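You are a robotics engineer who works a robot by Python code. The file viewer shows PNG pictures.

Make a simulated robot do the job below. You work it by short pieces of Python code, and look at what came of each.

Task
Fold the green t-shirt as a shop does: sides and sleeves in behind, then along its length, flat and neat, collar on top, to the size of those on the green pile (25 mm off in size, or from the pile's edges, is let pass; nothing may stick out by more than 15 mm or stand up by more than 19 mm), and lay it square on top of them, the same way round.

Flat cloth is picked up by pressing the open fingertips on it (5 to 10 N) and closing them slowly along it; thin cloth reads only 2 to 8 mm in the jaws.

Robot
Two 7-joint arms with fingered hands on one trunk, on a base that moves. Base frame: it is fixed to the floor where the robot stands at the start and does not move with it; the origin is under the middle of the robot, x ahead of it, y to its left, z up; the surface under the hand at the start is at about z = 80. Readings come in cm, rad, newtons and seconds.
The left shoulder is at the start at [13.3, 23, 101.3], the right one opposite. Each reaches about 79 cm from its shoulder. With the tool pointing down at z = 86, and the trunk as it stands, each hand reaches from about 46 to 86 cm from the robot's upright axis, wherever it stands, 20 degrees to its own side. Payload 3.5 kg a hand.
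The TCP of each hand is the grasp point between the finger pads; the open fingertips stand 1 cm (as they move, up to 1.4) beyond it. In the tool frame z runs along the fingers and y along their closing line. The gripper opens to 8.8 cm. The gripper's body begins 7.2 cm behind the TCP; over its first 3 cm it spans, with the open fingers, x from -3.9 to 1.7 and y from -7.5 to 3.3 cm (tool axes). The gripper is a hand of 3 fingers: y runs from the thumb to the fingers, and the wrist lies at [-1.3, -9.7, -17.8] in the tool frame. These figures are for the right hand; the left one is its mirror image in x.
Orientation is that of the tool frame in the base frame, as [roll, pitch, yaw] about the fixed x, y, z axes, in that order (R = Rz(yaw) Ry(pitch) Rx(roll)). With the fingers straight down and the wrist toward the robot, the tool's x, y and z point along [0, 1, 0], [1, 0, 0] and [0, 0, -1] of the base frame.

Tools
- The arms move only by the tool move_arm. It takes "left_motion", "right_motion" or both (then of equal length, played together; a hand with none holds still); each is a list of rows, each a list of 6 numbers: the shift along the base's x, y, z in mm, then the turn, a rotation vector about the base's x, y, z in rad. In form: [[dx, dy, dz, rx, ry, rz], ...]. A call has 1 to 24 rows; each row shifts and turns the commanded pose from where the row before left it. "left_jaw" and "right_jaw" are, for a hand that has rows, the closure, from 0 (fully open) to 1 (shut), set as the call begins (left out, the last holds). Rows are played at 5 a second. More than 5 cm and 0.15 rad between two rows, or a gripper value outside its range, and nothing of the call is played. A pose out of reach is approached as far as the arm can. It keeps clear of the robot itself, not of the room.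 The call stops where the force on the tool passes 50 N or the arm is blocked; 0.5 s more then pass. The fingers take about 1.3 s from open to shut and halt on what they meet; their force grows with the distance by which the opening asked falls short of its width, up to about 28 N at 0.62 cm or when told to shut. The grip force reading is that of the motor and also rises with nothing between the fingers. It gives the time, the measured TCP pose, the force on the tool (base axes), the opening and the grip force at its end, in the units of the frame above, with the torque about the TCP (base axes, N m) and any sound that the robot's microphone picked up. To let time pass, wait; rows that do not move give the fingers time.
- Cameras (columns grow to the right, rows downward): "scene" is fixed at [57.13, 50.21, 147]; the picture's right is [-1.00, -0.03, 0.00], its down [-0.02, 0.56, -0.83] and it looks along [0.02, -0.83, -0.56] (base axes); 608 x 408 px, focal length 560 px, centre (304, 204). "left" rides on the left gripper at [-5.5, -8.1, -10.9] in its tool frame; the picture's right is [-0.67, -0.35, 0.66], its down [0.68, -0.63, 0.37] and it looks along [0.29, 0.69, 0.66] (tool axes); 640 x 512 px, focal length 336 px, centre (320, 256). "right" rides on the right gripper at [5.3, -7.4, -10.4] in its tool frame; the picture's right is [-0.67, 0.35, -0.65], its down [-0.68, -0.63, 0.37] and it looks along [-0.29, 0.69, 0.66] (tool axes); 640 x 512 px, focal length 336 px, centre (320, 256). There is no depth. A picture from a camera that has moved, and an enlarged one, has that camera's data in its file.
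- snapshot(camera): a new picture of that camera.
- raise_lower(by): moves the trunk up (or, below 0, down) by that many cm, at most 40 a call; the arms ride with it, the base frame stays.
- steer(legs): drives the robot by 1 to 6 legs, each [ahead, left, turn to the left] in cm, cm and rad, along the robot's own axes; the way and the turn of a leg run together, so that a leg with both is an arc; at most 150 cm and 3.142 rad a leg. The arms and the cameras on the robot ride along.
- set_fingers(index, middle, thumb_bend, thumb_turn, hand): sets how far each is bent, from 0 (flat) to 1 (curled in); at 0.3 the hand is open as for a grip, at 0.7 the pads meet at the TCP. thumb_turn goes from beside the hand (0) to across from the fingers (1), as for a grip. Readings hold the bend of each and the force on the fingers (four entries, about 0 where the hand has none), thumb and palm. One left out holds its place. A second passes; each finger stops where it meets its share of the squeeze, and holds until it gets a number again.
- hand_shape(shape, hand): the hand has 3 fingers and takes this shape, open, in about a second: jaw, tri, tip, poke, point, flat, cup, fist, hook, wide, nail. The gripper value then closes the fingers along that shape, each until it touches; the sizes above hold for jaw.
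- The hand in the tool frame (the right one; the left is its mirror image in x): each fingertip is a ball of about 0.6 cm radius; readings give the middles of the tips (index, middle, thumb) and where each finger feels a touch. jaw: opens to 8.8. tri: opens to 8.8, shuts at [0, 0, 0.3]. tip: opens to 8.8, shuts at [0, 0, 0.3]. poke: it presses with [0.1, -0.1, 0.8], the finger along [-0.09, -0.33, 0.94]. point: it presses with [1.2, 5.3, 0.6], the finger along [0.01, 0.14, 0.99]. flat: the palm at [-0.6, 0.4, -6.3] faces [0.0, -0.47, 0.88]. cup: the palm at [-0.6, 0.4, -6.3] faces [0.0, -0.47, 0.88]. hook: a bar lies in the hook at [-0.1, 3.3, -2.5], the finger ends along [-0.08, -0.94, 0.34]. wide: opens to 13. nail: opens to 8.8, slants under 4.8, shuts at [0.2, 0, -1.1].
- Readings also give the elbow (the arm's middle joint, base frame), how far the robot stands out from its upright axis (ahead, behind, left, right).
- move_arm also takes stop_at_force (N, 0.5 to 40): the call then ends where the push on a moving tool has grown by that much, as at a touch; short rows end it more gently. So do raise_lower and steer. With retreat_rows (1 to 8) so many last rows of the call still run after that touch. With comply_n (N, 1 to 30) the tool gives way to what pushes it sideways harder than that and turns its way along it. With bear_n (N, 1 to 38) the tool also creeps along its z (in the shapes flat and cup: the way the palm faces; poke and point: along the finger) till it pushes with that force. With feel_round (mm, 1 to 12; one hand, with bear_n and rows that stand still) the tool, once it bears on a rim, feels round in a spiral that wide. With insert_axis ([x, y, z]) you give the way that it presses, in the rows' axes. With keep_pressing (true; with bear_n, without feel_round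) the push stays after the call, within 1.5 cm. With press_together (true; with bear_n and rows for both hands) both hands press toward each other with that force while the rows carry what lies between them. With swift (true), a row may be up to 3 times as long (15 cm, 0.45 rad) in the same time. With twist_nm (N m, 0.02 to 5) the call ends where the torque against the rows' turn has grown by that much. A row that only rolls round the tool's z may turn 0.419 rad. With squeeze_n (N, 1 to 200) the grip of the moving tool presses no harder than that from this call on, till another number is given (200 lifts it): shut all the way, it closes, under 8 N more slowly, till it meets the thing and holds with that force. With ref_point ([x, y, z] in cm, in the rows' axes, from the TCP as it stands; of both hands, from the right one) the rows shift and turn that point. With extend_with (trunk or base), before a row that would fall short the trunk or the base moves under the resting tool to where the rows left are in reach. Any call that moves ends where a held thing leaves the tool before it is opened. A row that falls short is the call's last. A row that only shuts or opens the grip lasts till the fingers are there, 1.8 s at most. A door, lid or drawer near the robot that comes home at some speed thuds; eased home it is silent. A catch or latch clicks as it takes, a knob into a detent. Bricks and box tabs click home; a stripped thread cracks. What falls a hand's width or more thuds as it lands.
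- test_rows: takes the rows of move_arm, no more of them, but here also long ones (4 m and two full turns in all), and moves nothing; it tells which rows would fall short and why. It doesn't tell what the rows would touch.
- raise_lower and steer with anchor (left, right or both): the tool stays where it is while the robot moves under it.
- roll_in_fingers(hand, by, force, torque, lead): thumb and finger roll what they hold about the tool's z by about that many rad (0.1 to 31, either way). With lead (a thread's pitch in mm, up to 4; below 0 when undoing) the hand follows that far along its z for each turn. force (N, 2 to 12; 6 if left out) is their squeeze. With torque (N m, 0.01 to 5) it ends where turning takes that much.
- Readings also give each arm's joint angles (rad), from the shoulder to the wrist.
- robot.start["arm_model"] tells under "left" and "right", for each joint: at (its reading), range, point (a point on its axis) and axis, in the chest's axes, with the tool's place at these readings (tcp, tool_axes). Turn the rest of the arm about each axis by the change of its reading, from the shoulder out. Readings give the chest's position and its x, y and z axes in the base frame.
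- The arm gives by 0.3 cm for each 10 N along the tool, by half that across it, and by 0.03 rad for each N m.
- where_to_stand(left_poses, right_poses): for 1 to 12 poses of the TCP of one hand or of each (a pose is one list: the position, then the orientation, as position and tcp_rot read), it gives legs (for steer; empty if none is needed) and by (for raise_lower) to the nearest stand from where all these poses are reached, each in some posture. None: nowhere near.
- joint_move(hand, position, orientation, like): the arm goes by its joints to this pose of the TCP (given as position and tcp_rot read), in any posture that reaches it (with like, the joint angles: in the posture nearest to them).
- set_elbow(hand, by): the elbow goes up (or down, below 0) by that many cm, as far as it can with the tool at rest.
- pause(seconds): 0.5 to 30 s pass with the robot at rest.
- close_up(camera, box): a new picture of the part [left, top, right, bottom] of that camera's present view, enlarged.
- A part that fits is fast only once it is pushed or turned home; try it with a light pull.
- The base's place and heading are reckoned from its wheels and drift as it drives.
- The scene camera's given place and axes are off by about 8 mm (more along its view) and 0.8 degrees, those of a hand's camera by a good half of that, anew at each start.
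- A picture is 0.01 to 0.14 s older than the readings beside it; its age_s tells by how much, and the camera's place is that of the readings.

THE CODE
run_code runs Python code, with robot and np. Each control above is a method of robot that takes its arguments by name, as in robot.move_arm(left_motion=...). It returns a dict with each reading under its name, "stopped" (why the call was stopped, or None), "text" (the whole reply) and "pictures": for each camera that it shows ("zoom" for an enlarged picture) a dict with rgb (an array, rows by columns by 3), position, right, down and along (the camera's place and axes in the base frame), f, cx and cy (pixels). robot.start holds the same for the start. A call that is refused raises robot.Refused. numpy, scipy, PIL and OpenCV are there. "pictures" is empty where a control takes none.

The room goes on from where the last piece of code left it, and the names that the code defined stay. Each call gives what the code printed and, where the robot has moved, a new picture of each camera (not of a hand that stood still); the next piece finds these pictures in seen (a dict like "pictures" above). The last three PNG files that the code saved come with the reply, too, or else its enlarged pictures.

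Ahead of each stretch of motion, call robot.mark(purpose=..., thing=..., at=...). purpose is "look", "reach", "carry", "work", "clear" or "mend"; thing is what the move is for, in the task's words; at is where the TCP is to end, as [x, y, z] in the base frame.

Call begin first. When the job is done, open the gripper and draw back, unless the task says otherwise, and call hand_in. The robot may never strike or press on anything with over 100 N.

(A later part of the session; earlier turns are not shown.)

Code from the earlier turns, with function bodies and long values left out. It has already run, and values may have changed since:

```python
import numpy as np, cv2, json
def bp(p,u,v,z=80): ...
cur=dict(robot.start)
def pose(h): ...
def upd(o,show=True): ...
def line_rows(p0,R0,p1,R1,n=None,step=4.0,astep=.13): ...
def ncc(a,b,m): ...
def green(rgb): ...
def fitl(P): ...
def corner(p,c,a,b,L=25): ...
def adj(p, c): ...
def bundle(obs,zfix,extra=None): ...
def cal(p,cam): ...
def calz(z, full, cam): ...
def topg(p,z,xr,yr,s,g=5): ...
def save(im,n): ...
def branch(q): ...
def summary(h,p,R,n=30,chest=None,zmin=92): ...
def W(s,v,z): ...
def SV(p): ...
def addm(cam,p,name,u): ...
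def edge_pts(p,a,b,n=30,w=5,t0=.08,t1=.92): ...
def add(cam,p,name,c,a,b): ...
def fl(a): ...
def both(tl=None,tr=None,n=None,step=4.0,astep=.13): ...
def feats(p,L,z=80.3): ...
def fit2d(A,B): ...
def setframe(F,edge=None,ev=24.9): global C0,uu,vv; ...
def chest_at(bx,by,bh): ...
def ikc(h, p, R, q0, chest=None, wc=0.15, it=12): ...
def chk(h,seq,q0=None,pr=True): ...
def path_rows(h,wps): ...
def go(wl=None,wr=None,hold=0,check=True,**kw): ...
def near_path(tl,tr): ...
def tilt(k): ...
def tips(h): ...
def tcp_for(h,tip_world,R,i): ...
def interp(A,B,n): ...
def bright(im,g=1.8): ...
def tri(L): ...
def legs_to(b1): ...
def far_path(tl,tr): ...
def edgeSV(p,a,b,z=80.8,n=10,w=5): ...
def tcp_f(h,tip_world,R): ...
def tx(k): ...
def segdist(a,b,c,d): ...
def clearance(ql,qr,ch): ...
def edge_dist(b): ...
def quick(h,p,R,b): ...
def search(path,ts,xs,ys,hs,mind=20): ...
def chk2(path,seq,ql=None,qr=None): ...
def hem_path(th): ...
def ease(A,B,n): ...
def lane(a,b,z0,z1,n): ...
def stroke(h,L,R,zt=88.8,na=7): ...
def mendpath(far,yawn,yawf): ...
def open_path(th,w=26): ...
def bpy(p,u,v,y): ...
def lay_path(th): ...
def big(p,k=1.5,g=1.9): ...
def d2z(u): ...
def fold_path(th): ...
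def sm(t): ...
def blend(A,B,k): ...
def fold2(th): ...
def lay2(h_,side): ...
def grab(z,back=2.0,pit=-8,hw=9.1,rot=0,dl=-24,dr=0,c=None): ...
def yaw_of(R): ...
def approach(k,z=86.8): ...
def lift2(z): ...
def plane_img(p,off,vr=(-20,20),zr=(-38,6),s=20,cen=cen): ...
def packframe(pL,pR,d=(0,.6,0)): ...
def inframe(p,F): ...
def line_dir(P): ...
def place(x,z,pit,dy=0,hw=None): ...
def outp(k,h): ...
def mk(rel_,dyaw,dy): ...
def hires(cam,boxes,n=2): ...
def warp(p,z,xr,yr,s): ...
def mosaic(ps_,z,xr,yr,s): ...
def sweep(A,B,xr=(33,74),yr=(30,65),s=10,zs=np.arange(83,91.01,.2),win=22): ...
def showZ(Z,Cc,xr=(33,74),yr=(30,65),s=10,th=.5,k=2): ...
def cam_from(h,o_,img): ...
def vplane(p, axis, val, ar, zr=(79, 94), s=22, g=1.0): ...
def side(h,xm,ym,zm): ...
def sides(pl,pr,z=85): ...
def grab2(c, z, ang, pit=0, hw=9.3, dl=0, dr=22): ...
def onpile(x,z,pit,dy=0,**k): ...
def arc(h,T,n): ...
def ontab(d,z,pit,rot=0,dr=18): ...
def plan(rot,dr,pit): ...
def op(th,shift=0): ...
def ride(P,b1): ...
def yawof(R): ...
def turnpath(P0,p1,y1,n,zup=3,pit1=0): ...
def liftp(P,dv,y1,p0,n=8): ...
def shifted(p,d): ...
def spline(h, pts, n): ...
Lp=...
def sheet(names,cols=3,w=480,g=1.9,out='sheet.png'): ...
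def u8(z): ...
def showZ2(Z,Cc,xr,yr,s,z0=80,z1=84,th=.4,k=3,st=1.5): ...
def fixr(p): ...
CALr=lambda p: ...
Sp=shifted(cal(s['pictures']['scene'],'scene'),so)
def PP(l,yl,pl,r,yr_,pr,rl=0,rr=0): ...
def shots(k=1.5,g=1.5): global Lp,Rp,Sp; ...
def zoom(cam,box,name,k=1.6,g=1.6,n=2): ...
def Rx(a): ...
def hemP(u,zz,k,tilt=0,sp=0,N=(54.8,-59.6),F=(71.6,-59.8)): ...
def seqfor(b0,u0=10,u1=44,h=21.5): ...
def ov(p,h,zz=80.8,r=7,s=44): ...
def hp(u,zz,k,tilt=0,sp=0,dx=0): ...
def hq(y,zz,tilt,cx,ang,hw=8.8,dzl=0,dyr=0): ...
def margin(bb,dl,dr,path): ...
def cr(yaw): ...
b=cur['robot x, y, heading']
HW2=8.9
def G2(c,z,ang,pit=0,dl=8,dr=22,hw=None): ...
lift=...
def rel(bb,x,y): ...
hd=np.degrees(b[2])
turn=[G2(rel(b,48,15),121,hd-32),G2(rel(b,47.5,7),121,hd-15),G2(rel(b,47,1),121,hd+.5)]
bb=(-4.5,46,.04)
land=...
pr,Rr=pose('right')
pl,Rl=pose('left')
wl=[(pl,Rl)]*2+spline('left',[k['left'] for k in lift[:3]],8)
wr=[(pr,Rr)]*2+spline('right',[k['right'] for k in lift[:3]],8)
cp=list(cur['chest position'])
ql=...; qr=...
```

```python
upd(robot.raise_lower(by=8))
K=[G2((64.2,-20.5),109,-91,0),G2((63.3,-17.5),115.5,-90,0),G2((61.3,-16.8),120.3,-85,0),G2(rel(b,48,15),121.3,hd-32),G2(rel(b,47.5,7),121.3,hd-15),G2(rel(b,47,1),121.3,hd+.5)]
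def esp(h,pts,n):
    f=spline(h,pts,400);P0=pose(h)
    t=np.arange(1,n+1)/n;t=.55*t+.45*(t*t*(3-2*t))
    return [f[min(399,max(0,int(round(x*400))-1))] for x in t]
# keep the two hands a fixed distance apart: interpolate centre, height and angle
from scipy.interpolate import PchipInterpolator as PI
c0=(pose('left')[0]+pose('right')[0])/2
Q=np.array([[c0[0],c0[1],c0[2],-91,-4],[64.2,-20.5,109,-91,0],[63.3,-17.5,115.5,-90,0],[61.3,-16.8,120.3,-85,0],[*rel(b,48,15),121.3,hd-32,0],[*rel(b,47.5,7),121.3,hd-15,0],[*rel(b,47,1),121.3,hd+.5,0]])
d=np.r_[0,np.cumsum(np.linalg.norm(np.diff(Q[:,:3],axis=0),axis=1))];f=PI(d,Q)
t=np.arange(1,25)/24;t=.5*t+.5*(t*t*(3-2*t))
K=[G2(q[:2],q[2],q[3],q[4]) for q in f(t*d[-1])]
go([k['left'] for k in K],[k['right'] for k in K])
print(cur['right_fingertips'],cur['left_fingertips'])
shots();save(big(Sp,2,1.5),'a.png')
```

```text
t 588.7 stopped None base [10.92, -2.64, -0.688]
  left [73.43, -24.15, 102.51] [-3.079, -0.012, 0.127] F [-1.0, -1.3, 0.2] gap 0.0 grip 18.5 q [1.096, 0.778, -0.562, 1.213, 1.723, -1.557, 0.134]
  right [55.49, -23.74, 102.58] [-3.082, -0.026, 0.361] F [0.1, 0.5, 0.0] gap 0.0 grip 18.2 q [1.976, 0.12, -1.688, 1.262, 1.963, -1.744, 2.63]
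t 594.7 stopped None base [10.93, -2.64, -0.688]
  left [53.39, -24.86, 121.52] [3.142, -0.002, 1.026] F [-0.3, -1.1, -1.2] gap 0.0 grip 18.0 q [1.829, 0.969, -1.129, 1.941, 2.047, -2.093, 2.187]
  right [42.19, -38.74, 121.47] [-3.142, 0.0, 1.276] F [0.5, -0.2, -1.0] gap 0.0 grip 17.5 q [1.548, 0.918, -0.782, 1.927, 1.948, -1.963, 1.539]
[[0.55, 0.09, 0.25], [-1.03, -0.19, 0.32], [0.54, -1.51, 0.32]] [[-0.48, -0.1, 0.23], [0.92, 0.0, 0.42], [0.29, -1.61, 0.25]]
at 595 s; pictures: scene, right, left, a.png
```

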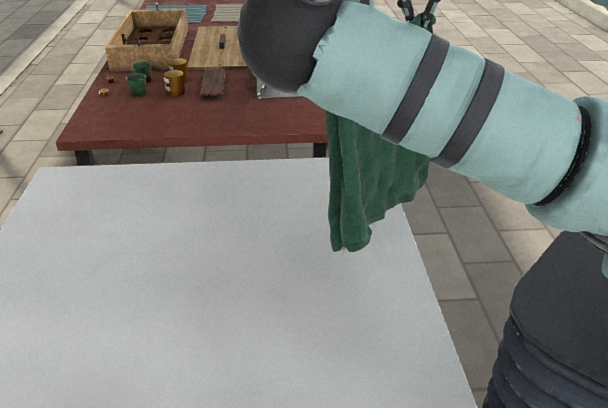

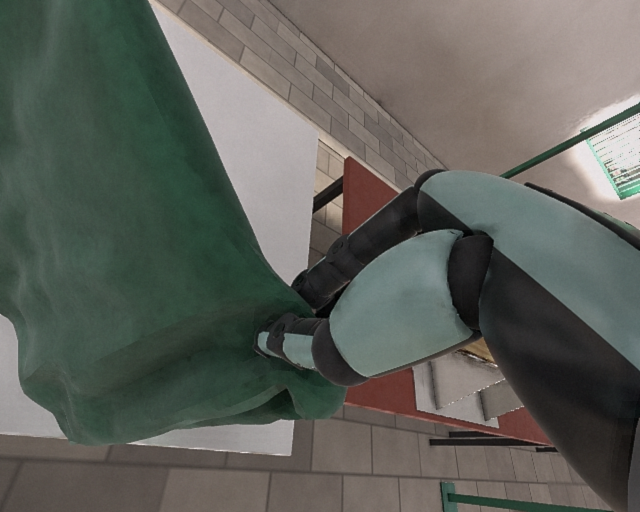

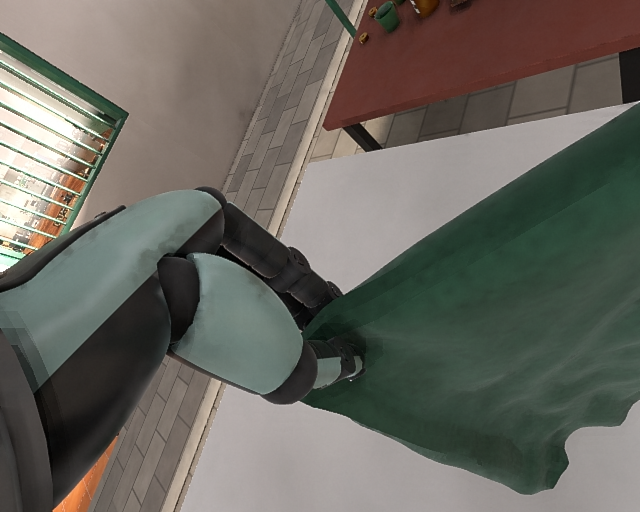

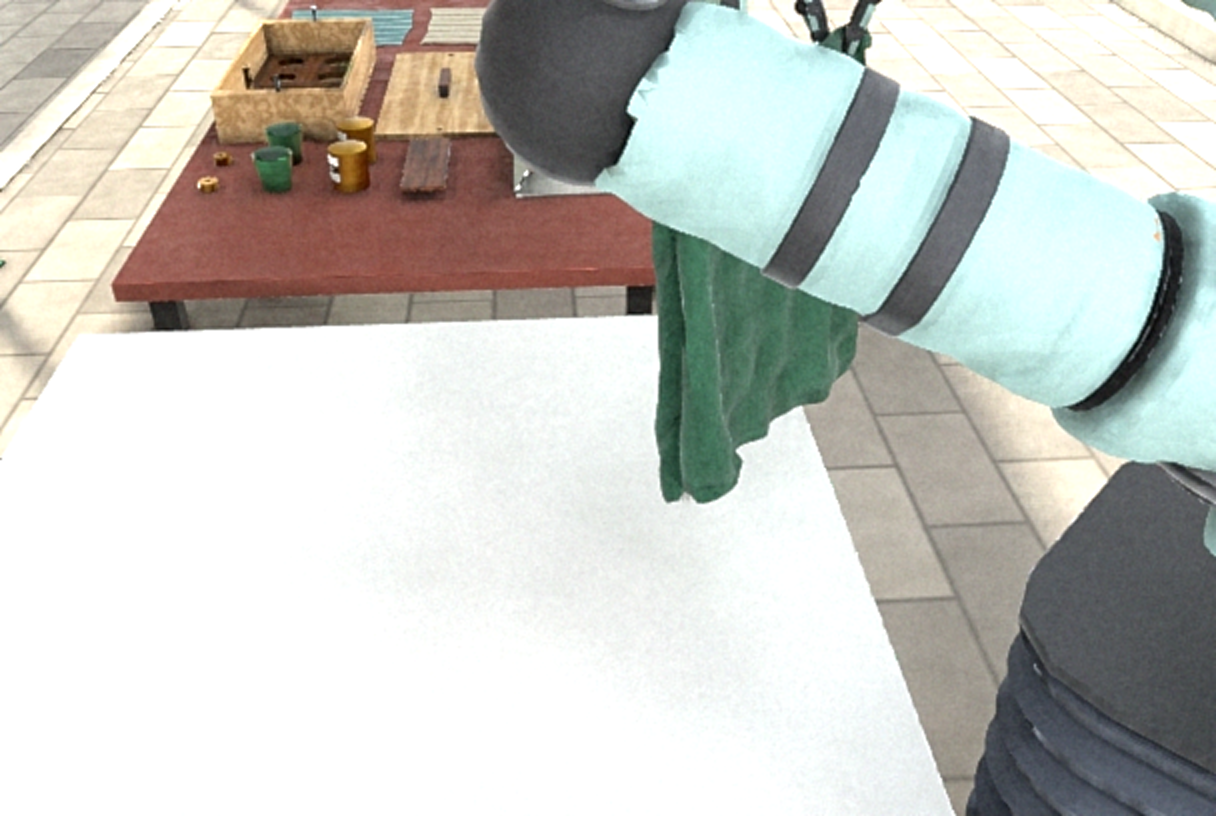

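```python
upd(robot.steer(legs=legs_to((-5.5,45.5,.04))))
print(cur['right_fingertips'],cur['left_fingertips'])
shots();save(big(Rp,1.8,1.6),'a.png');save(big(Lp,1.8,1.6),'b.png')
save(np.hstack([topg(dict(p,rgb=bright(p['rgb'],1.6)),84.2,(30,80),(26,66),14,5) for p in (Lp,Rp)]),'c.png')
```

```text
t 599.3 stopped None base [-5.42, 46.11, 0.055]
  left [40.8, 58.83, 121.56] [3.14, 0.0, 1.768] F [0.0, -1.2, -0.9] gap 0.0 grip 17.7 q [1.829, 0.969, -1.127, 1.941, 2.047, -2.093, 2.187]
  right [41.91, 41.05, 121.5] [3.14, 0.002, 2.018] F [0.1, 1.5, -1.5] gap 0.0 grip 18.1 q [1.55, 0.918, -0.782, 1.929, 1.948, -1.963, 1.541]
[[0.55, 0.09, 0.25], [-0.96, -0.21, 0.13], [0.64, -1.45, 0.3]] [[-0.49, -0.26, 0.18], [0.89, 0.12, 0.41], [0.5, -1.61, 0.13]]
at 600 s; pictures: scene, right, left, a.png, b.png, c.png
```

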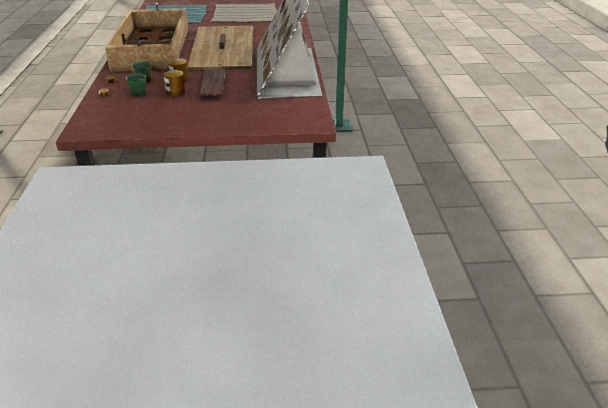

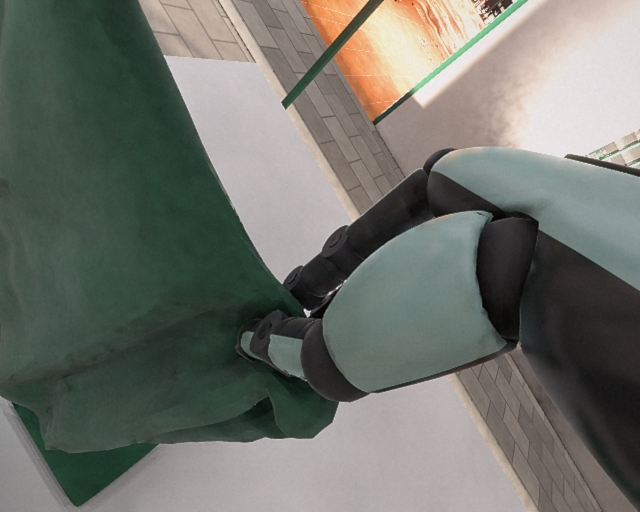

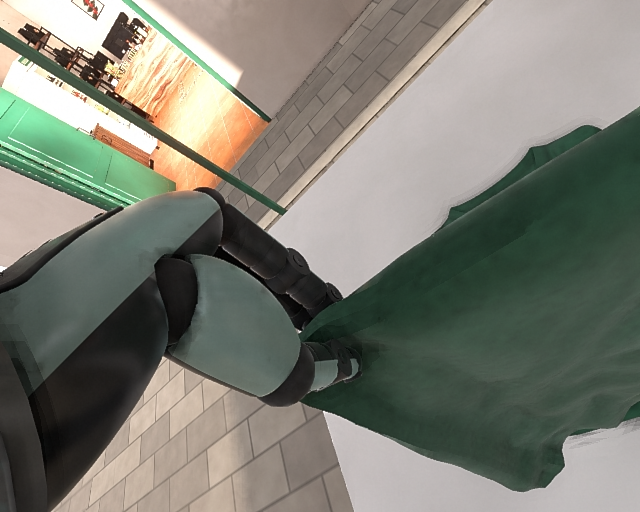

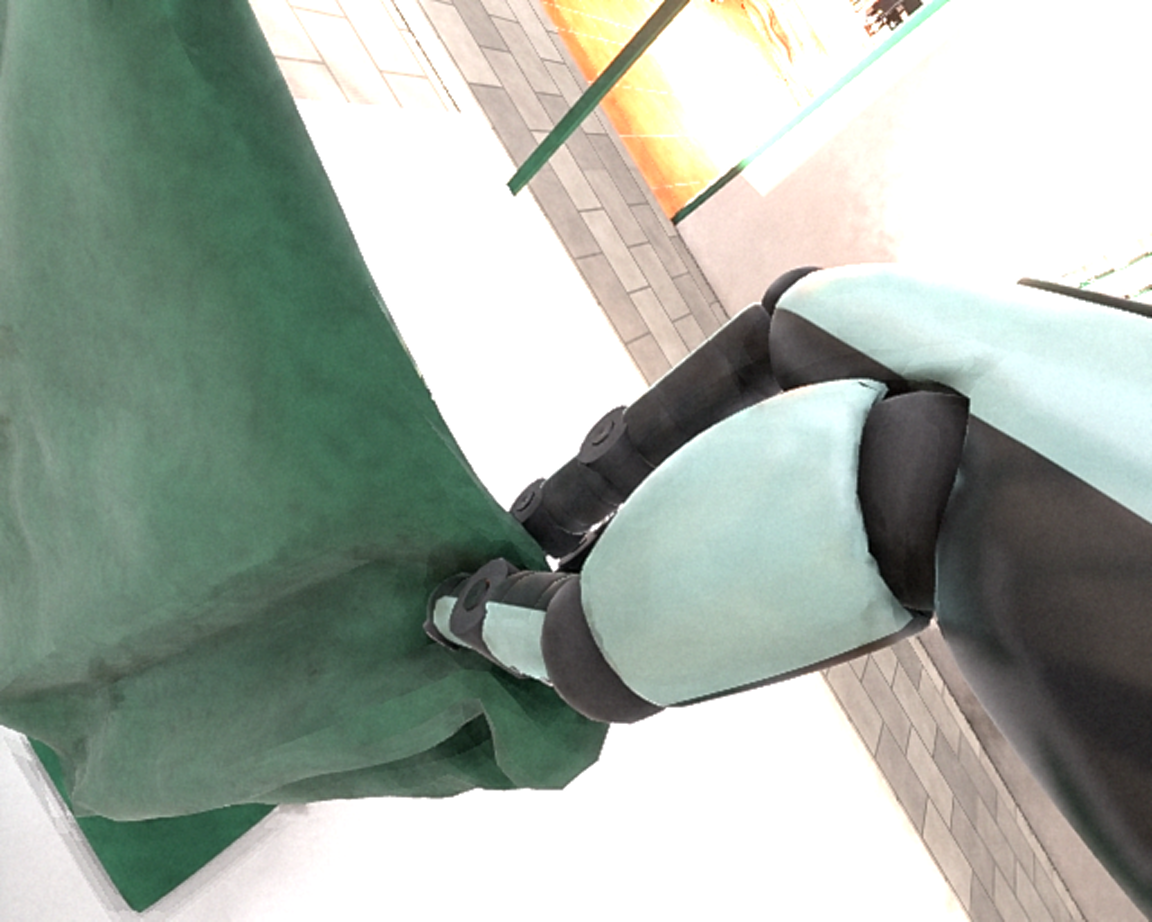

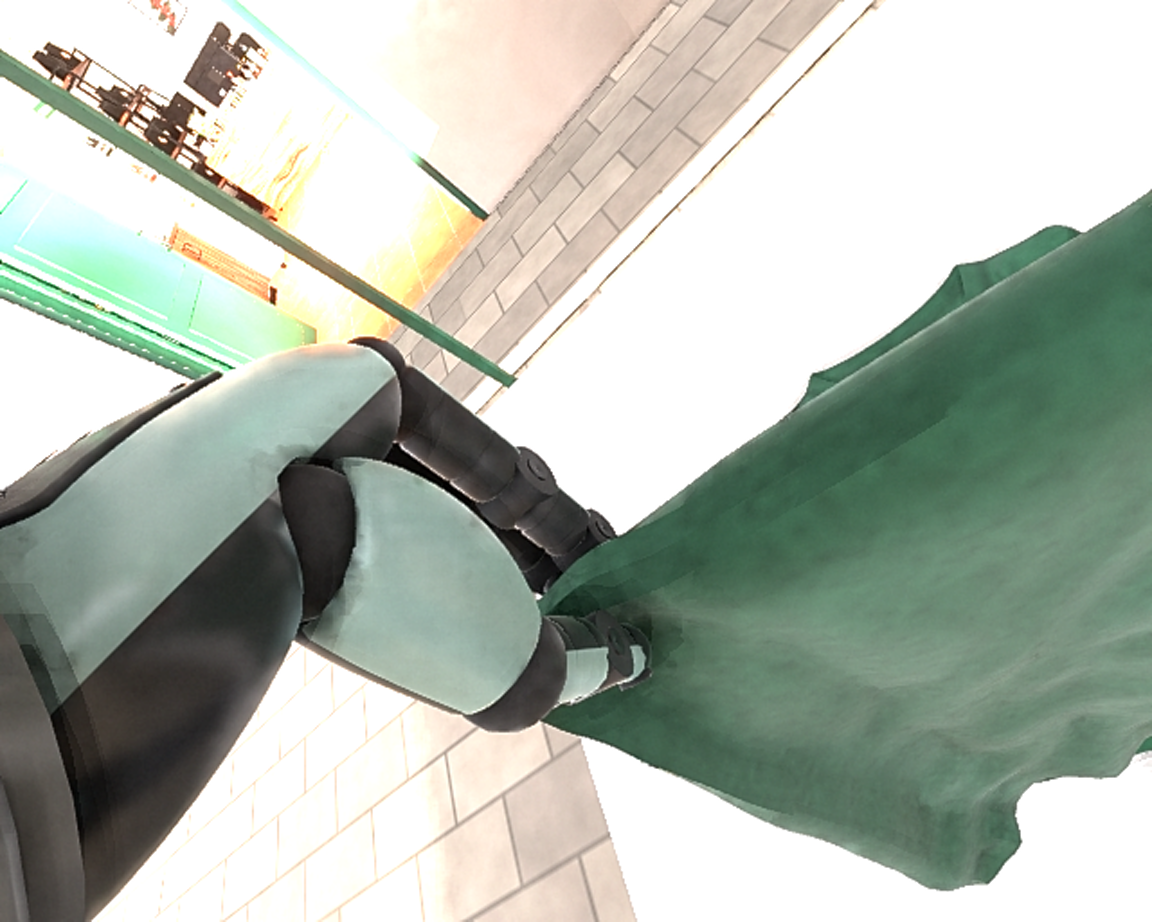

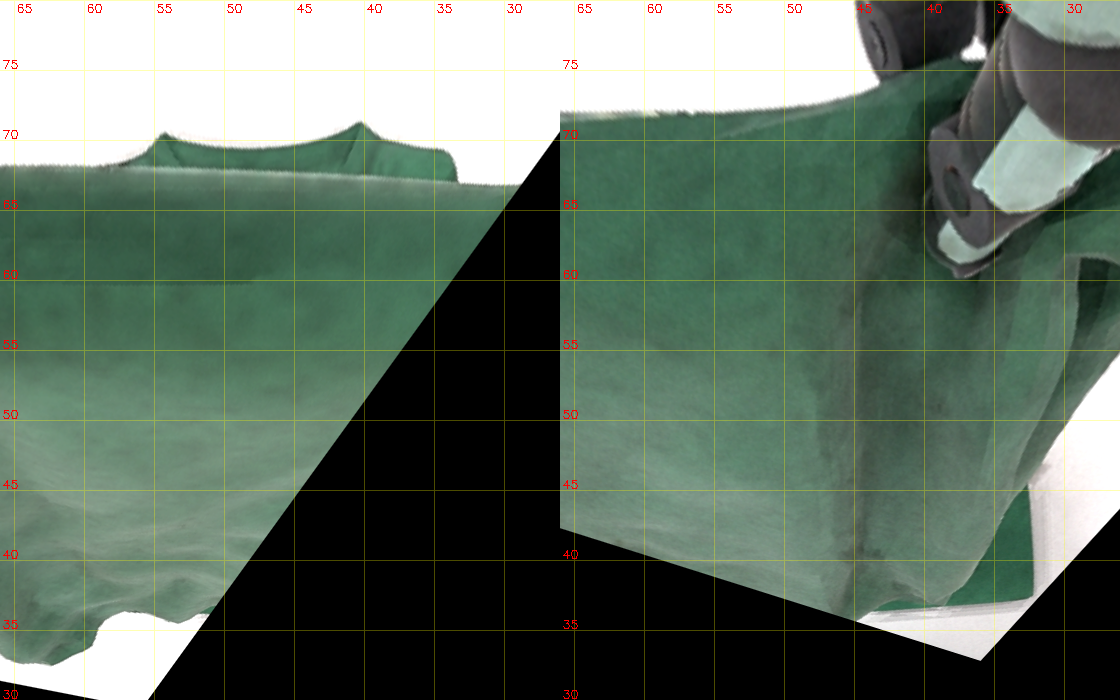

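```python
print(pose('left')[0],pose('right')[0],cur['robot x, y, heading'],cur['chest position'])
shots()
print('pile collar',bp(Lp,450,207,84.2).round(1),bp(Lp,532,147,84.2).round(1),'shoulder',bp(Lp,590,126,84.2).round(1),'corner',bp(Rp,78,506,84.2).round(1),'side',bp(Rp,155,446,84.2).round(1),'edge',bp(Rp,15,410,84.2).round(1))
for zz in (90,92,94):
    print(zz,'L',[bp(Lp,*c,zz).round(1)[:2].tolist() for c in [(525,492),(548,487),(565,470),(566,437),(620,428)]],'R',[bp(Rp,*c,zz).round(1)[:2].tolist() for c in [(45,448),(70,452),(150,444),(0,395)]])
def LP(x,z,pit,dy=0,da=-1.6,hw=None,dl=8,dr=22):
    return G2((x,46.5+dy+(x-54)*np.tan(np.radians(2.7))),z,2.7+da,pit,dl,dr,hw)
land=[(50,121.3,6,-.3),(62,121,20,-.8),(72,120.5,32,-1),(76.8,119.5,38,-1),(77.2,116,40,-1),(77.1,113.6,40,-1),(75.6,112.4,38,-.9),(73,111.8,33,-.8),(69,111,27,-.7),(64,109.5,20,-.5),(59,107.5,14,-.4),(54.5,105.1,8,-.3),(50.7,102.4,5,-.2)]
_=chk2(None,[(LP(*q),cur['robot x, y, heading']) for q in land])
```

```text
[ 40.8   58.83 121.56] [ 41.91  41.05 121.5 ] [-5.42, 46.11, 0.055] [-6.01, 46.46, 121.45]
pile collar [70.6 54.4 84.2] [71.2 40.2 84.2] shoulder [68.4 33.8 84.2] corner [37.5 32.3 84.2] side [45.6 32.7 84.2] edge [36.3 43.6 84.2]
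90 L [[33.0, 63.1], [32.9, 60.9], [33.8, 58.8], [36.1, 57.2], [35.5, 52.9]] R [[36.7, 39.3], [38.1, 37.8], [43.8, 34.3], [35.6, 45.1]]
92 L [[33.0, 62.5], [32.9, 60.5], [33.8, 58.5], [36.0, 56.9], [35.4, 52.9]] R [[36.6, 39.4], [37.9, 38.0], [43.3, 34.7], [35.5, 44.9]]
94 L [[33.1, 62.0], [33.0, 60.0], [33.8, 58.1], [35.9, 56.7], [35.4, 52.8]] R [[36.5, 39.5], [37.7, 38.3], [42.9, 35.0], [35.4, 44.8]]
 [-5.42 46.11  0.06] L err 0.0 m 0.91 [ 1.8  0.7 -1.1  1.6  1.7 -2.   1.9] ez 130 | R err 0.0 m 0.80 [ 1.5  0.9 -0.7  1.7  1.7 -1.8  1.2] ez 124 | clear 18
 [-5.42 46.11  0.06] L err 0.0 m 0.94 [ 1.7  0.5 -1.   1.2  1.2 -1.6  1.6] ez 126 | R err 0.0 m 1.11 [ 1.4  0.7 -0.7  1.3  1.3 -1.5  0.8] ez 121 | clear 18
 [-5.42 46.11  0.06] L err 0.0 m 0.47 [ 1.7  0.3 -1.   0.5  0.8 -1.   1.3] ez 125 | R err 0.0 m 0.80 [ 1.5  0.5 -0.7  0.8  1.  -0.9  0.4] ez 122 | clear 18
 [-5.42 46.11  0.06] L err 3.6 m 0.24 [ 1.9  0.2 -2.3  0.4  1.6 -0.5  1.5] ez 127 | R err 0.3 m 0.16 [ 1.7  0.3 -0.9  0.2  1.3 -0.5 -0.1] ez 125 | clear 20
 [-5.42 46.11  0.06] L err 3.2 m 0.03 [ 1.9  0.1 -2.5  0.3  1.6 -0.4  1.7] ez 125 | R err 0.2 m 0.16 [ 1.6  0.3 -1.1  0.2  1.5 -0.3 -0.2] ez 123 | clear 20
 [-5.42 46.11  0.06] L err 3.0 m 0.03 [ 1.8  0.1 -2.5  0.3  1.5 -0.4  1.8] ez 124 | R err 0.1 m 0.16 [ 1.6  0.3 -1.5  0.2  1.9 -0.2 -0.2] ez 122 | clear 20
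 [-5.42 46.11  0.06] L err 1.3 m 0.16 [ 1.7  0.1 -1.7  0.2  0.9 -0.5  1.5] ez 121 | R err 0.0 m 0.53 [ 1.7  0.5 -1.6  0.6  1.2 -0.3  0.7] ez 124 | clear 18
 [-5.42 46.11  0.06] L err 0.0 m 0.37 [ 1.7  0.2 -1.5  0.4  0.9 -0.7  1.4] ez 122 | R err 0.0 m 0.78 [ 1.6  0.6 -1.5  0.8  1.1 -0.5  0.8] ez 124 | clear 18
 [-5.42 46.11  0.06] L err 0.0 m 0.80 [ 1.6  0.4 -1.3  0.9  0.9 -1.1  1.6] ez 123 | R err 0.0 m 1.04 [ 1.6  0.7 -1.3  1.1  1.1 -0.7  0.8] ez 124 | clear 18
 [-5.42 46.11  0.06] L err 0.0 m 0.90 [ 1.5  0.5 -1.2  1.1  1.  -1.3  1.6] ez 121 | R err 0.0 m 1.20 [ 1.5  0.8 -1.2  1.3  1.2 -0.9  0.9] ez 123 | clear 18
 [-5.42 46.11  0.06] L err 0.0 m 0.96 [ 1.5  0.6 -1.1  1.4  1.1 -1.5  1.7] ez 120 | R err 0.0 m 1.00 [ 1.4  0.9 -1.2  1.5  1.2 -1.1  1. ] ez 122 | clear 18
 [-5.42 46.11  0.06] L err 0.0 m 1.00 [ 1.4  0.6 -1.1  1.5  1.2 -1.7  1.8] ez 118 | R err 0.0 m 0.85 [ 1.4  0.9 -1.2  1.7  1.3 -1.2  1.1] ez 121 | clear 18
 [-5.42 46.11  0.06] L err 0.0 m 0.86 [ 1.3  0.6 -1.1  1.7  1.2 -1.8  1.9] ez 117 | R err 0.0 m 0.72 [ 1.3  1.  -1.1  1.8  1.3 -1.3  1.2] ez 119 | clear 18
at 601 s; pictures: none, as the robot has not moved
```

```python
robot.mark(purpose='carry',thing='folded green t-shirt (onto the green pile)',at=[38.2,37,85.8])
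bb=(-.8,44.3,.05)
_=chk2(None,[(LP(*q),bb) for q in land[3:8]])
upd(robot.steer(legs=legs_to(bb)))
def lpath(keys,n,ease_=.5):
    pl,Rl=pose('left');pr,Rr=pose('right');c=(pl+pr)/2
    ang=np.degrees(np.arctan2((pl-pr)[1],(pl-pr)[0]))-90
    pit=np.degrees(np.arcsin(np.clip(Rl[:,2]@np.array([np.cos(np.radians(ang)),np.sin(np.radians(ang)),0]),-1,1)))
    q0=[c[0],c[2],pit,c[1]-46.5-(c[0]-54)*np.tan(np.radians(2.7)),ang-2.7]
    Q=np.array([q0]+[list(k)+([-1.6] if len(k)==4 else []) for k in keys],float)
    d=np.r_[0,np.cumsum(np.maximum(np.linalg.norm(np.diff(Q[:,:2],axis=0),axis=1),np.abs(np.diff(Q[:,2]))*.25))];f=PI(d,Q)
    t=np.arange(1,n+1)/n;t=(1-ease_)*t+ease_*(t*t*(3-2*t))
    K=[LP(*q) for q in f(t*d[-1])];print('from',np.round(q0,1))
    return [k['left'] for k in K],[k['right'] for k in K]
go(*lpath([(53,121.3,7,.6,-.5),(63,121,20,-.6),(72,120.5,32,-1),(76.6,119.8,38,-1)],20,.9))
print(cur['right_fingertips'],cur['left_fingertips'])
shots();save(big(Rp,1.6,1.6),'a.png');save(big(Lp,1.6,1.6),'b.png')
```

```text
[-0.8  44.3   0.05] L err 0.0 m 0.72 [ 1.6  0.4 -1.   0.8  0.6 -1.   1.4] ez 123 | R err 0.0 m 0.87 [ 1.4  0.5 -0.7  0.9  0.8 -0.8  0.5] ez 120 | clear 18
 [-0.8  44.3   0.05] L err 0.0 m 0.72 [ 1.5  0.4 -1.   0.8  0.4 -0.9  1.5] ez 121 | R err 0.0 m 0.88 [ 1.4  0.5 -0.7  0.9  0.7 -0.7  0.6] ez 118 | clear 18
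 [-0.8  44.3   0.05] L err 0.0 m 0.73 [ 1.5  0.3 -1.   0.8  0.4 -0.9  1.5] ez 119 | R err 0.0 m 0.87 [ 1.3  0.5 -0.7  0.9  0.6 -0.7  0.6] ez 116 | clear 18
 [-0.8  44.3   0.05] L err 0.0 m 0.77 [ 1.4  0.4 -0.9  0.9  0.4 -1.   1.5] ez 117 | R err 0.0 m 0.90 [ 1.3  0.5 -0.7  1.   0.6 -0.8  0.6] ez 115 | clear 18
 [-0.8  44.3   0.05] L err 0.0 m 0.81 [ 1.4  0.4 -0.9  1.1  0.5 -1.2  1.5] ez 116 | R err 0.0 m 0.94 [ 1.3  0.5 -0.7  1.2  0.7 -0.9  0.7] ez 115 | clear 18
t 602.8 stopped None base [-0.71, 44.06, 0.053]
  left [46.11, 56.48, 121.33] [-3.138, -0.004, 1.763] F [-0.4, -1.8, -0.9] gap 0.0 grip 18.1 q [1.829, 0.969, -1.127, 1.941, 2.047, -2.093, 2.187]
  right [47.14, 38.72, 121.23] [-3.138, -0.003, 2.012] F [-0.7, 0.1, -1.6] gap 0.0 grip 18.0 q [1.548, 0.916, -0.782, 1.927, 1.948, -1.963, 1.541]
from [ 46.6 121.3  -0.2   1.4   0.6]
t 608.0 stopped None base [-0.75, 44.07, 0.053]
  left [75.99, 55.74, 119.96] [2.482, 0.087, 1.701] F [0.6, -2.6, -2.4] gap 0.0 grip 18.7 q [1.634, 0.476, -1.129, 0.909, 0.681, -1.047, 1.538]
  right [76.42, 37.8, 119.96] [2.513, 0.235, 1.899] F [0.1, 0.5, -0.9] gap 0.0 grip 17.9 q [1.442, 0.545, -0.737, 1.012, 0.789, -0.885, 0.606]
[[0.49, 0.17, 0.29], [-0.99, -0.28, 0.32], [0.56, -1.35, 0.35]] [[-0.49, -0.26, 0.18], [0.86, 0.21, 0.57], [0.5, -1.61, 0.13]]
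at 608 s; pictures: scene, right, left, a.png, b.png
```

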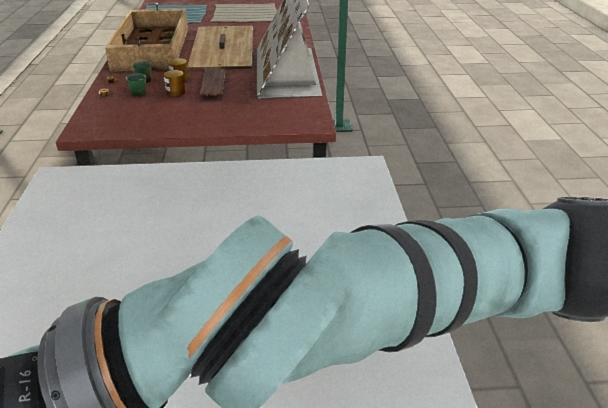

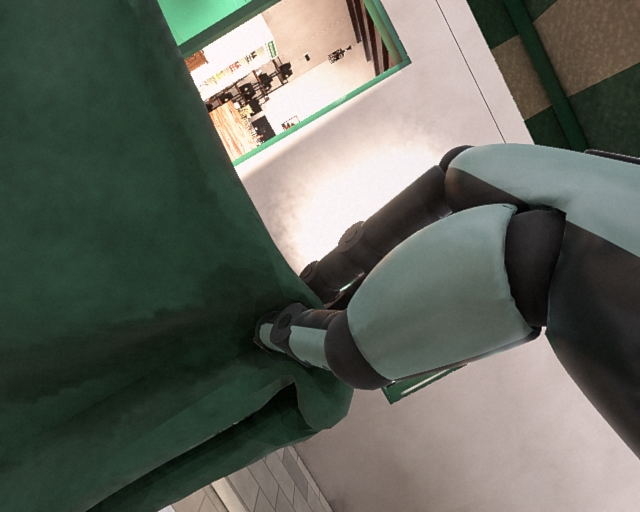

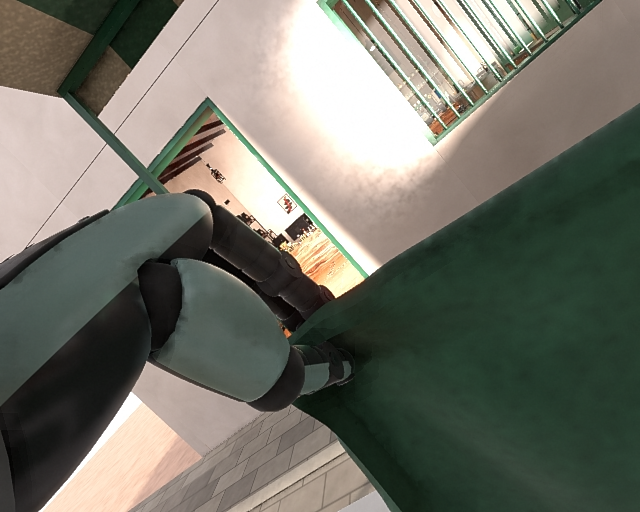

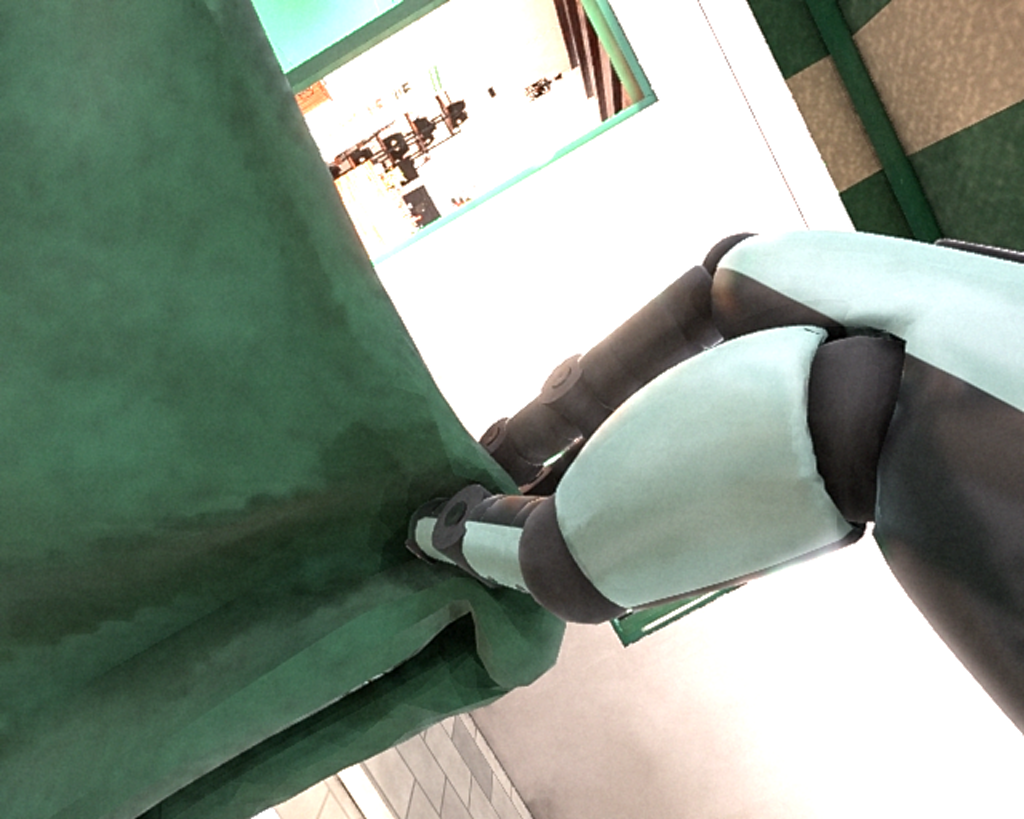

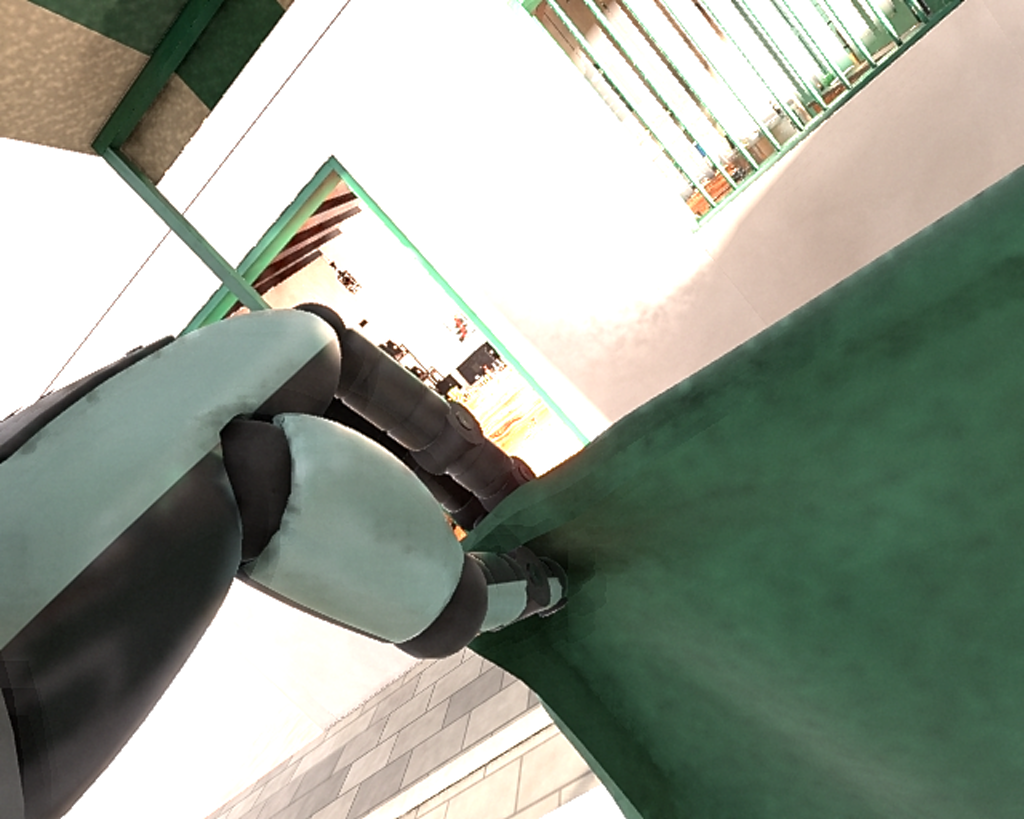

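```python
go(*lpath([(77.2,116.5,40,-1),(77.2,113.4,40,-1),(75.8,112.2,36,-.95),(73.3,111.6,27,-.85),(70,111.1,14,-.75),(68,110.8,8,-.7)],18,.6))
print(cur['right_fingertips'],cur['left_fingertips'])
shots();save(big(Rp,1.6,1.6),'a.png');save(big(Lp,1.6,1.6),'b.png')
save(np.hstack([topg(dict(p,rgb=bright(p['rgb'],1.6)),84.6,(55,90),(26,66),16,5) for p in (Lp,Rp)]),'c.png')
```

```text
from [ 76.2 120.   38.1  -0.8  -1.3]
t 612.7 stopped None base [-0.75, 44.07, 0.053]
  left [67.8, 55.38, 110.79] [3.002, 0.026, 1.728] F [0.4, -1.0, -1.2] gap 0.0 grip 18.3 q [1.552, 0.504, -1.04, 1.052, 1.239, -1.499, 1.433]
  right [68.11, 37.52, 110.73] [3.009, 0.052, 1.969] F [1.3, 0.6, -0.4] gap 0.0 grip 17.8 q [1.367, 0.572, -0.721, 1.141, 1.285, -1.415, 0.747]
[[0.49, 0.17, 0.29], [-1.06, -0.35, 0.19], [0.56, -1.35, 0.35]] [[-0.49, -0.26, 0.18], [0.97, 0.17, 0.43], [0.5, -1.61, 0.13]]
at 613 s; pictures: scene, right, left, a.png, b.png, c.png
```

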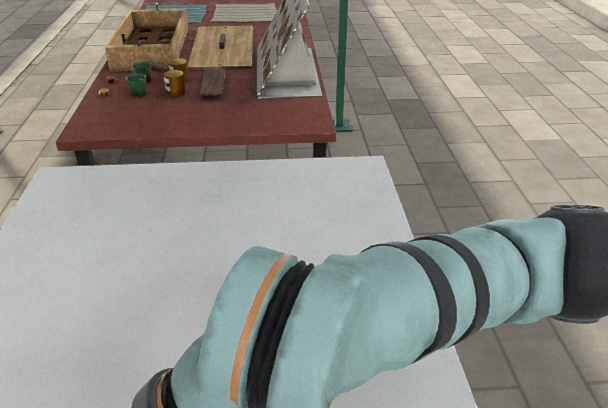

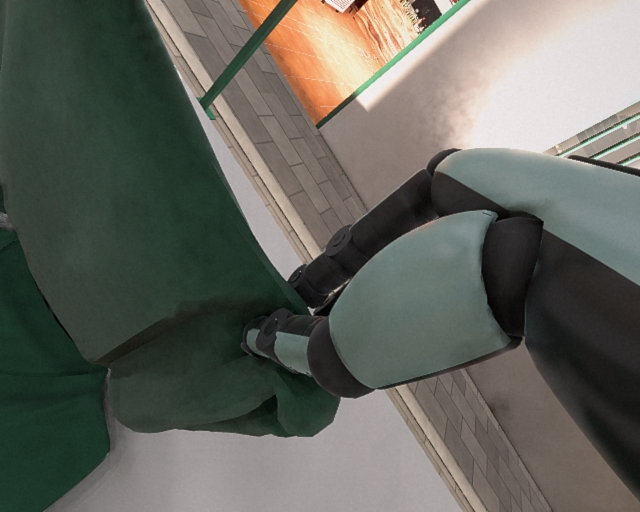

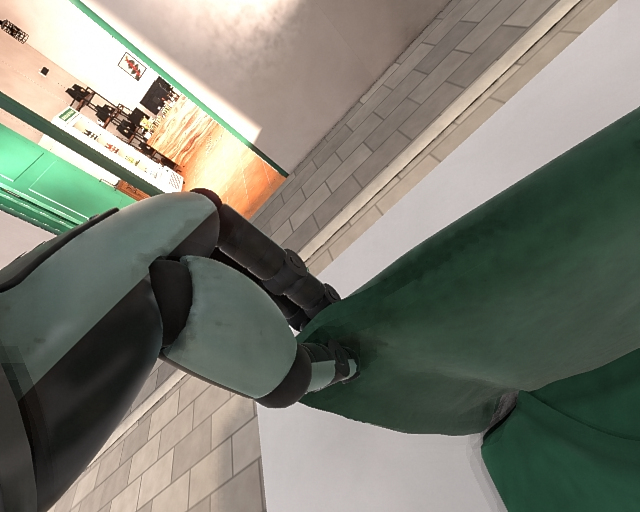

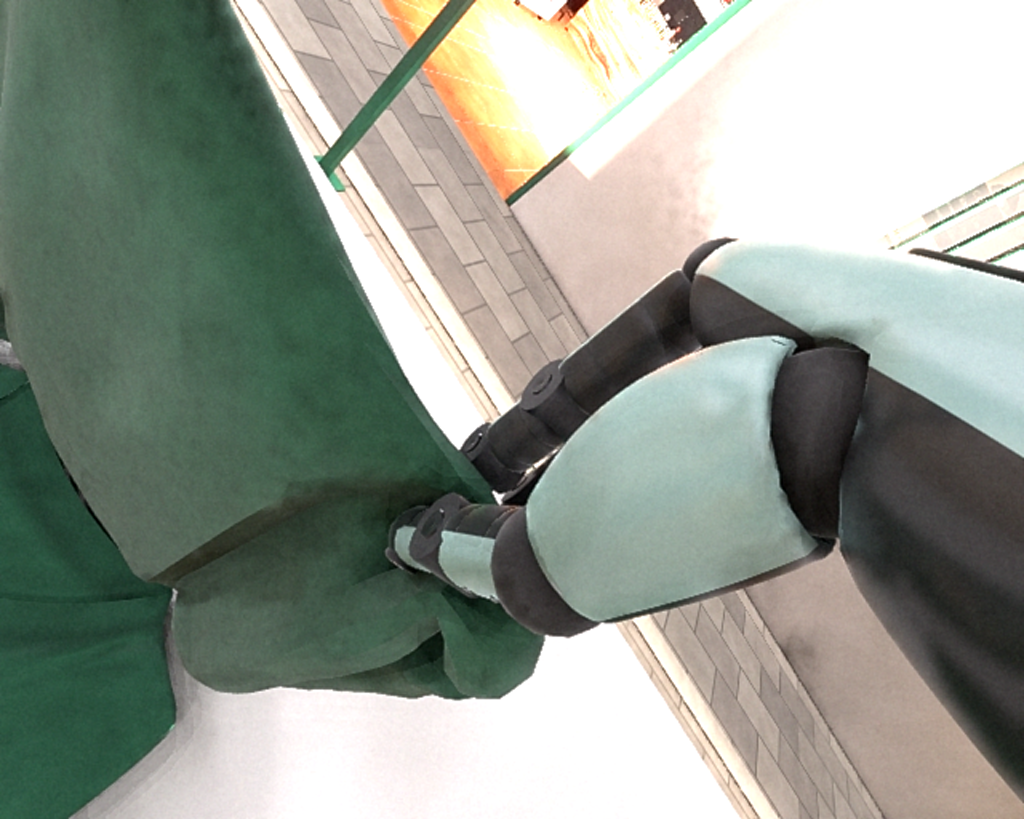

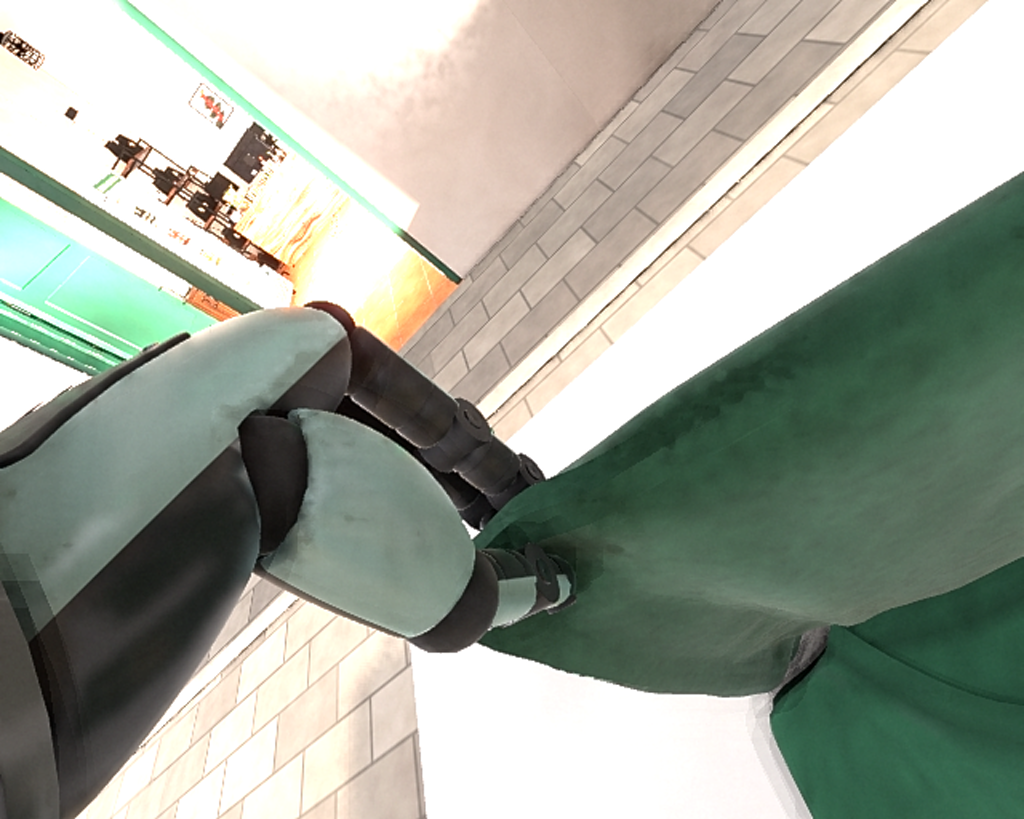

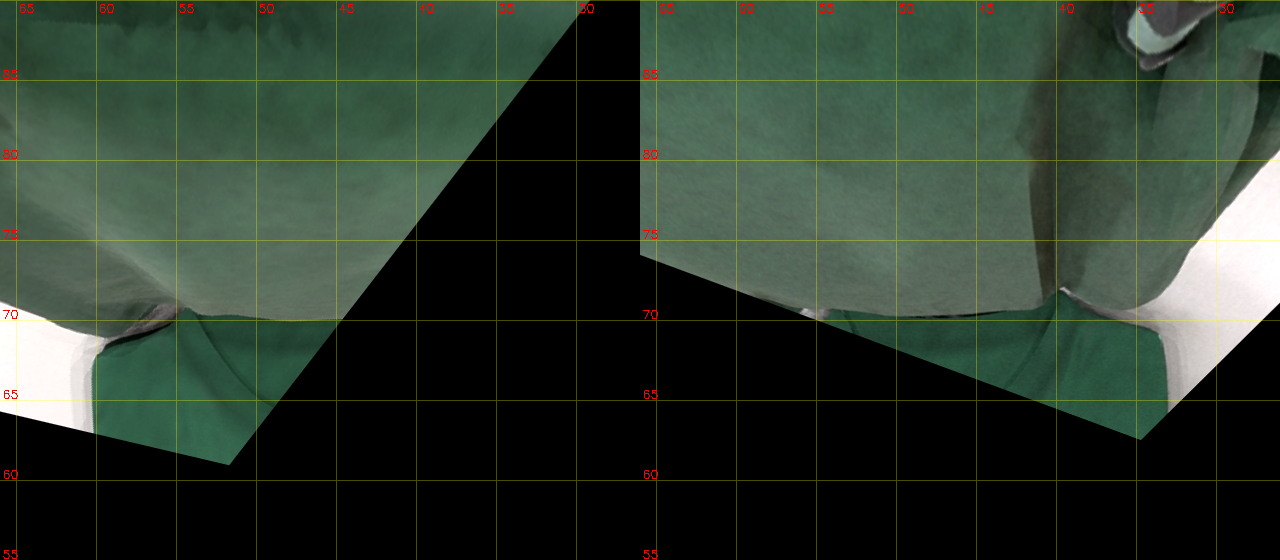

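```python
b=cur['robot x, y, heading']
upd(robot.steer(legs=legs_to((b[0]-5.3,b[1]-.25,b[2]))))
go(*lpath([(59,108.6,6,-.6),(54.8,105.6,4,-.45),(50.9,102.8,2,-.35)],12,.4))
print(cur['right_fingertips'],cur['left_fingertips'])
shots();save(big(Rp,1.6,1.6),'a.png');save(big(Lp,1.6,1.6),'b.png')
save(np.hstack([topg(dict(p,rgb=bright(p['rgb'],1.6)),85,(40,85),(26,66),16,5) for p in (Lp,Rp)]),'c.png')
```

```text
t 617.0 stopped None base [-6.21, 44.45, 0.05]
  left [61.97, 55.07, 111.01] [2.999, 0.026, 1.728] F [1.2, -0.9, -1.8] gap 0.0 grip 18.1 q [1.553, 0.503, -1.04, 1.049, 1.239, -1.497, 1.431]
  right [62.27, 37.23, 110.99] [3.005, 0.053, 1.97] F [0.7, -0.1, -1.8] gap 0.0 grip 18.0 q [1.368, 0.571, -0.721, 1.14, 1.285, -1.415, 0.745]
from [ 62.1 111.    8.3  -0.7  -1.7]
t 619.9 stopped None base [-6.18, 44.45, 0.05]
  left [51.03, 54.92, 102.59] [3.11, 0.002, 1.728] F [0.4, -0.6, -1.1] gap 0.0 grip 18.1 q [1.349, 0.668, -1.096, 1.614, 1.311, -1.761, 1.836]
  right [51.36, 37.08, 102.63] [3.108, 0.014, 1.97] F [0.7, 1.1, -0.7] gap 0.0 grip 17.7 q [1.105, 0.714, -0.777, 1.682, 1.293, -1.587, 1.127]
[[0.47, 0.05, 0.31], [-0.94, -0.45, 0.23], [0.61, -1.38, 0.25]] [[-0.49, -0.26, 0.18], [0.97, 0.17, 0.43], [0.5, -1.61, 0.13]]
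at 620 s; pictures: scene, right, left, a.png, b.png, c.png
```

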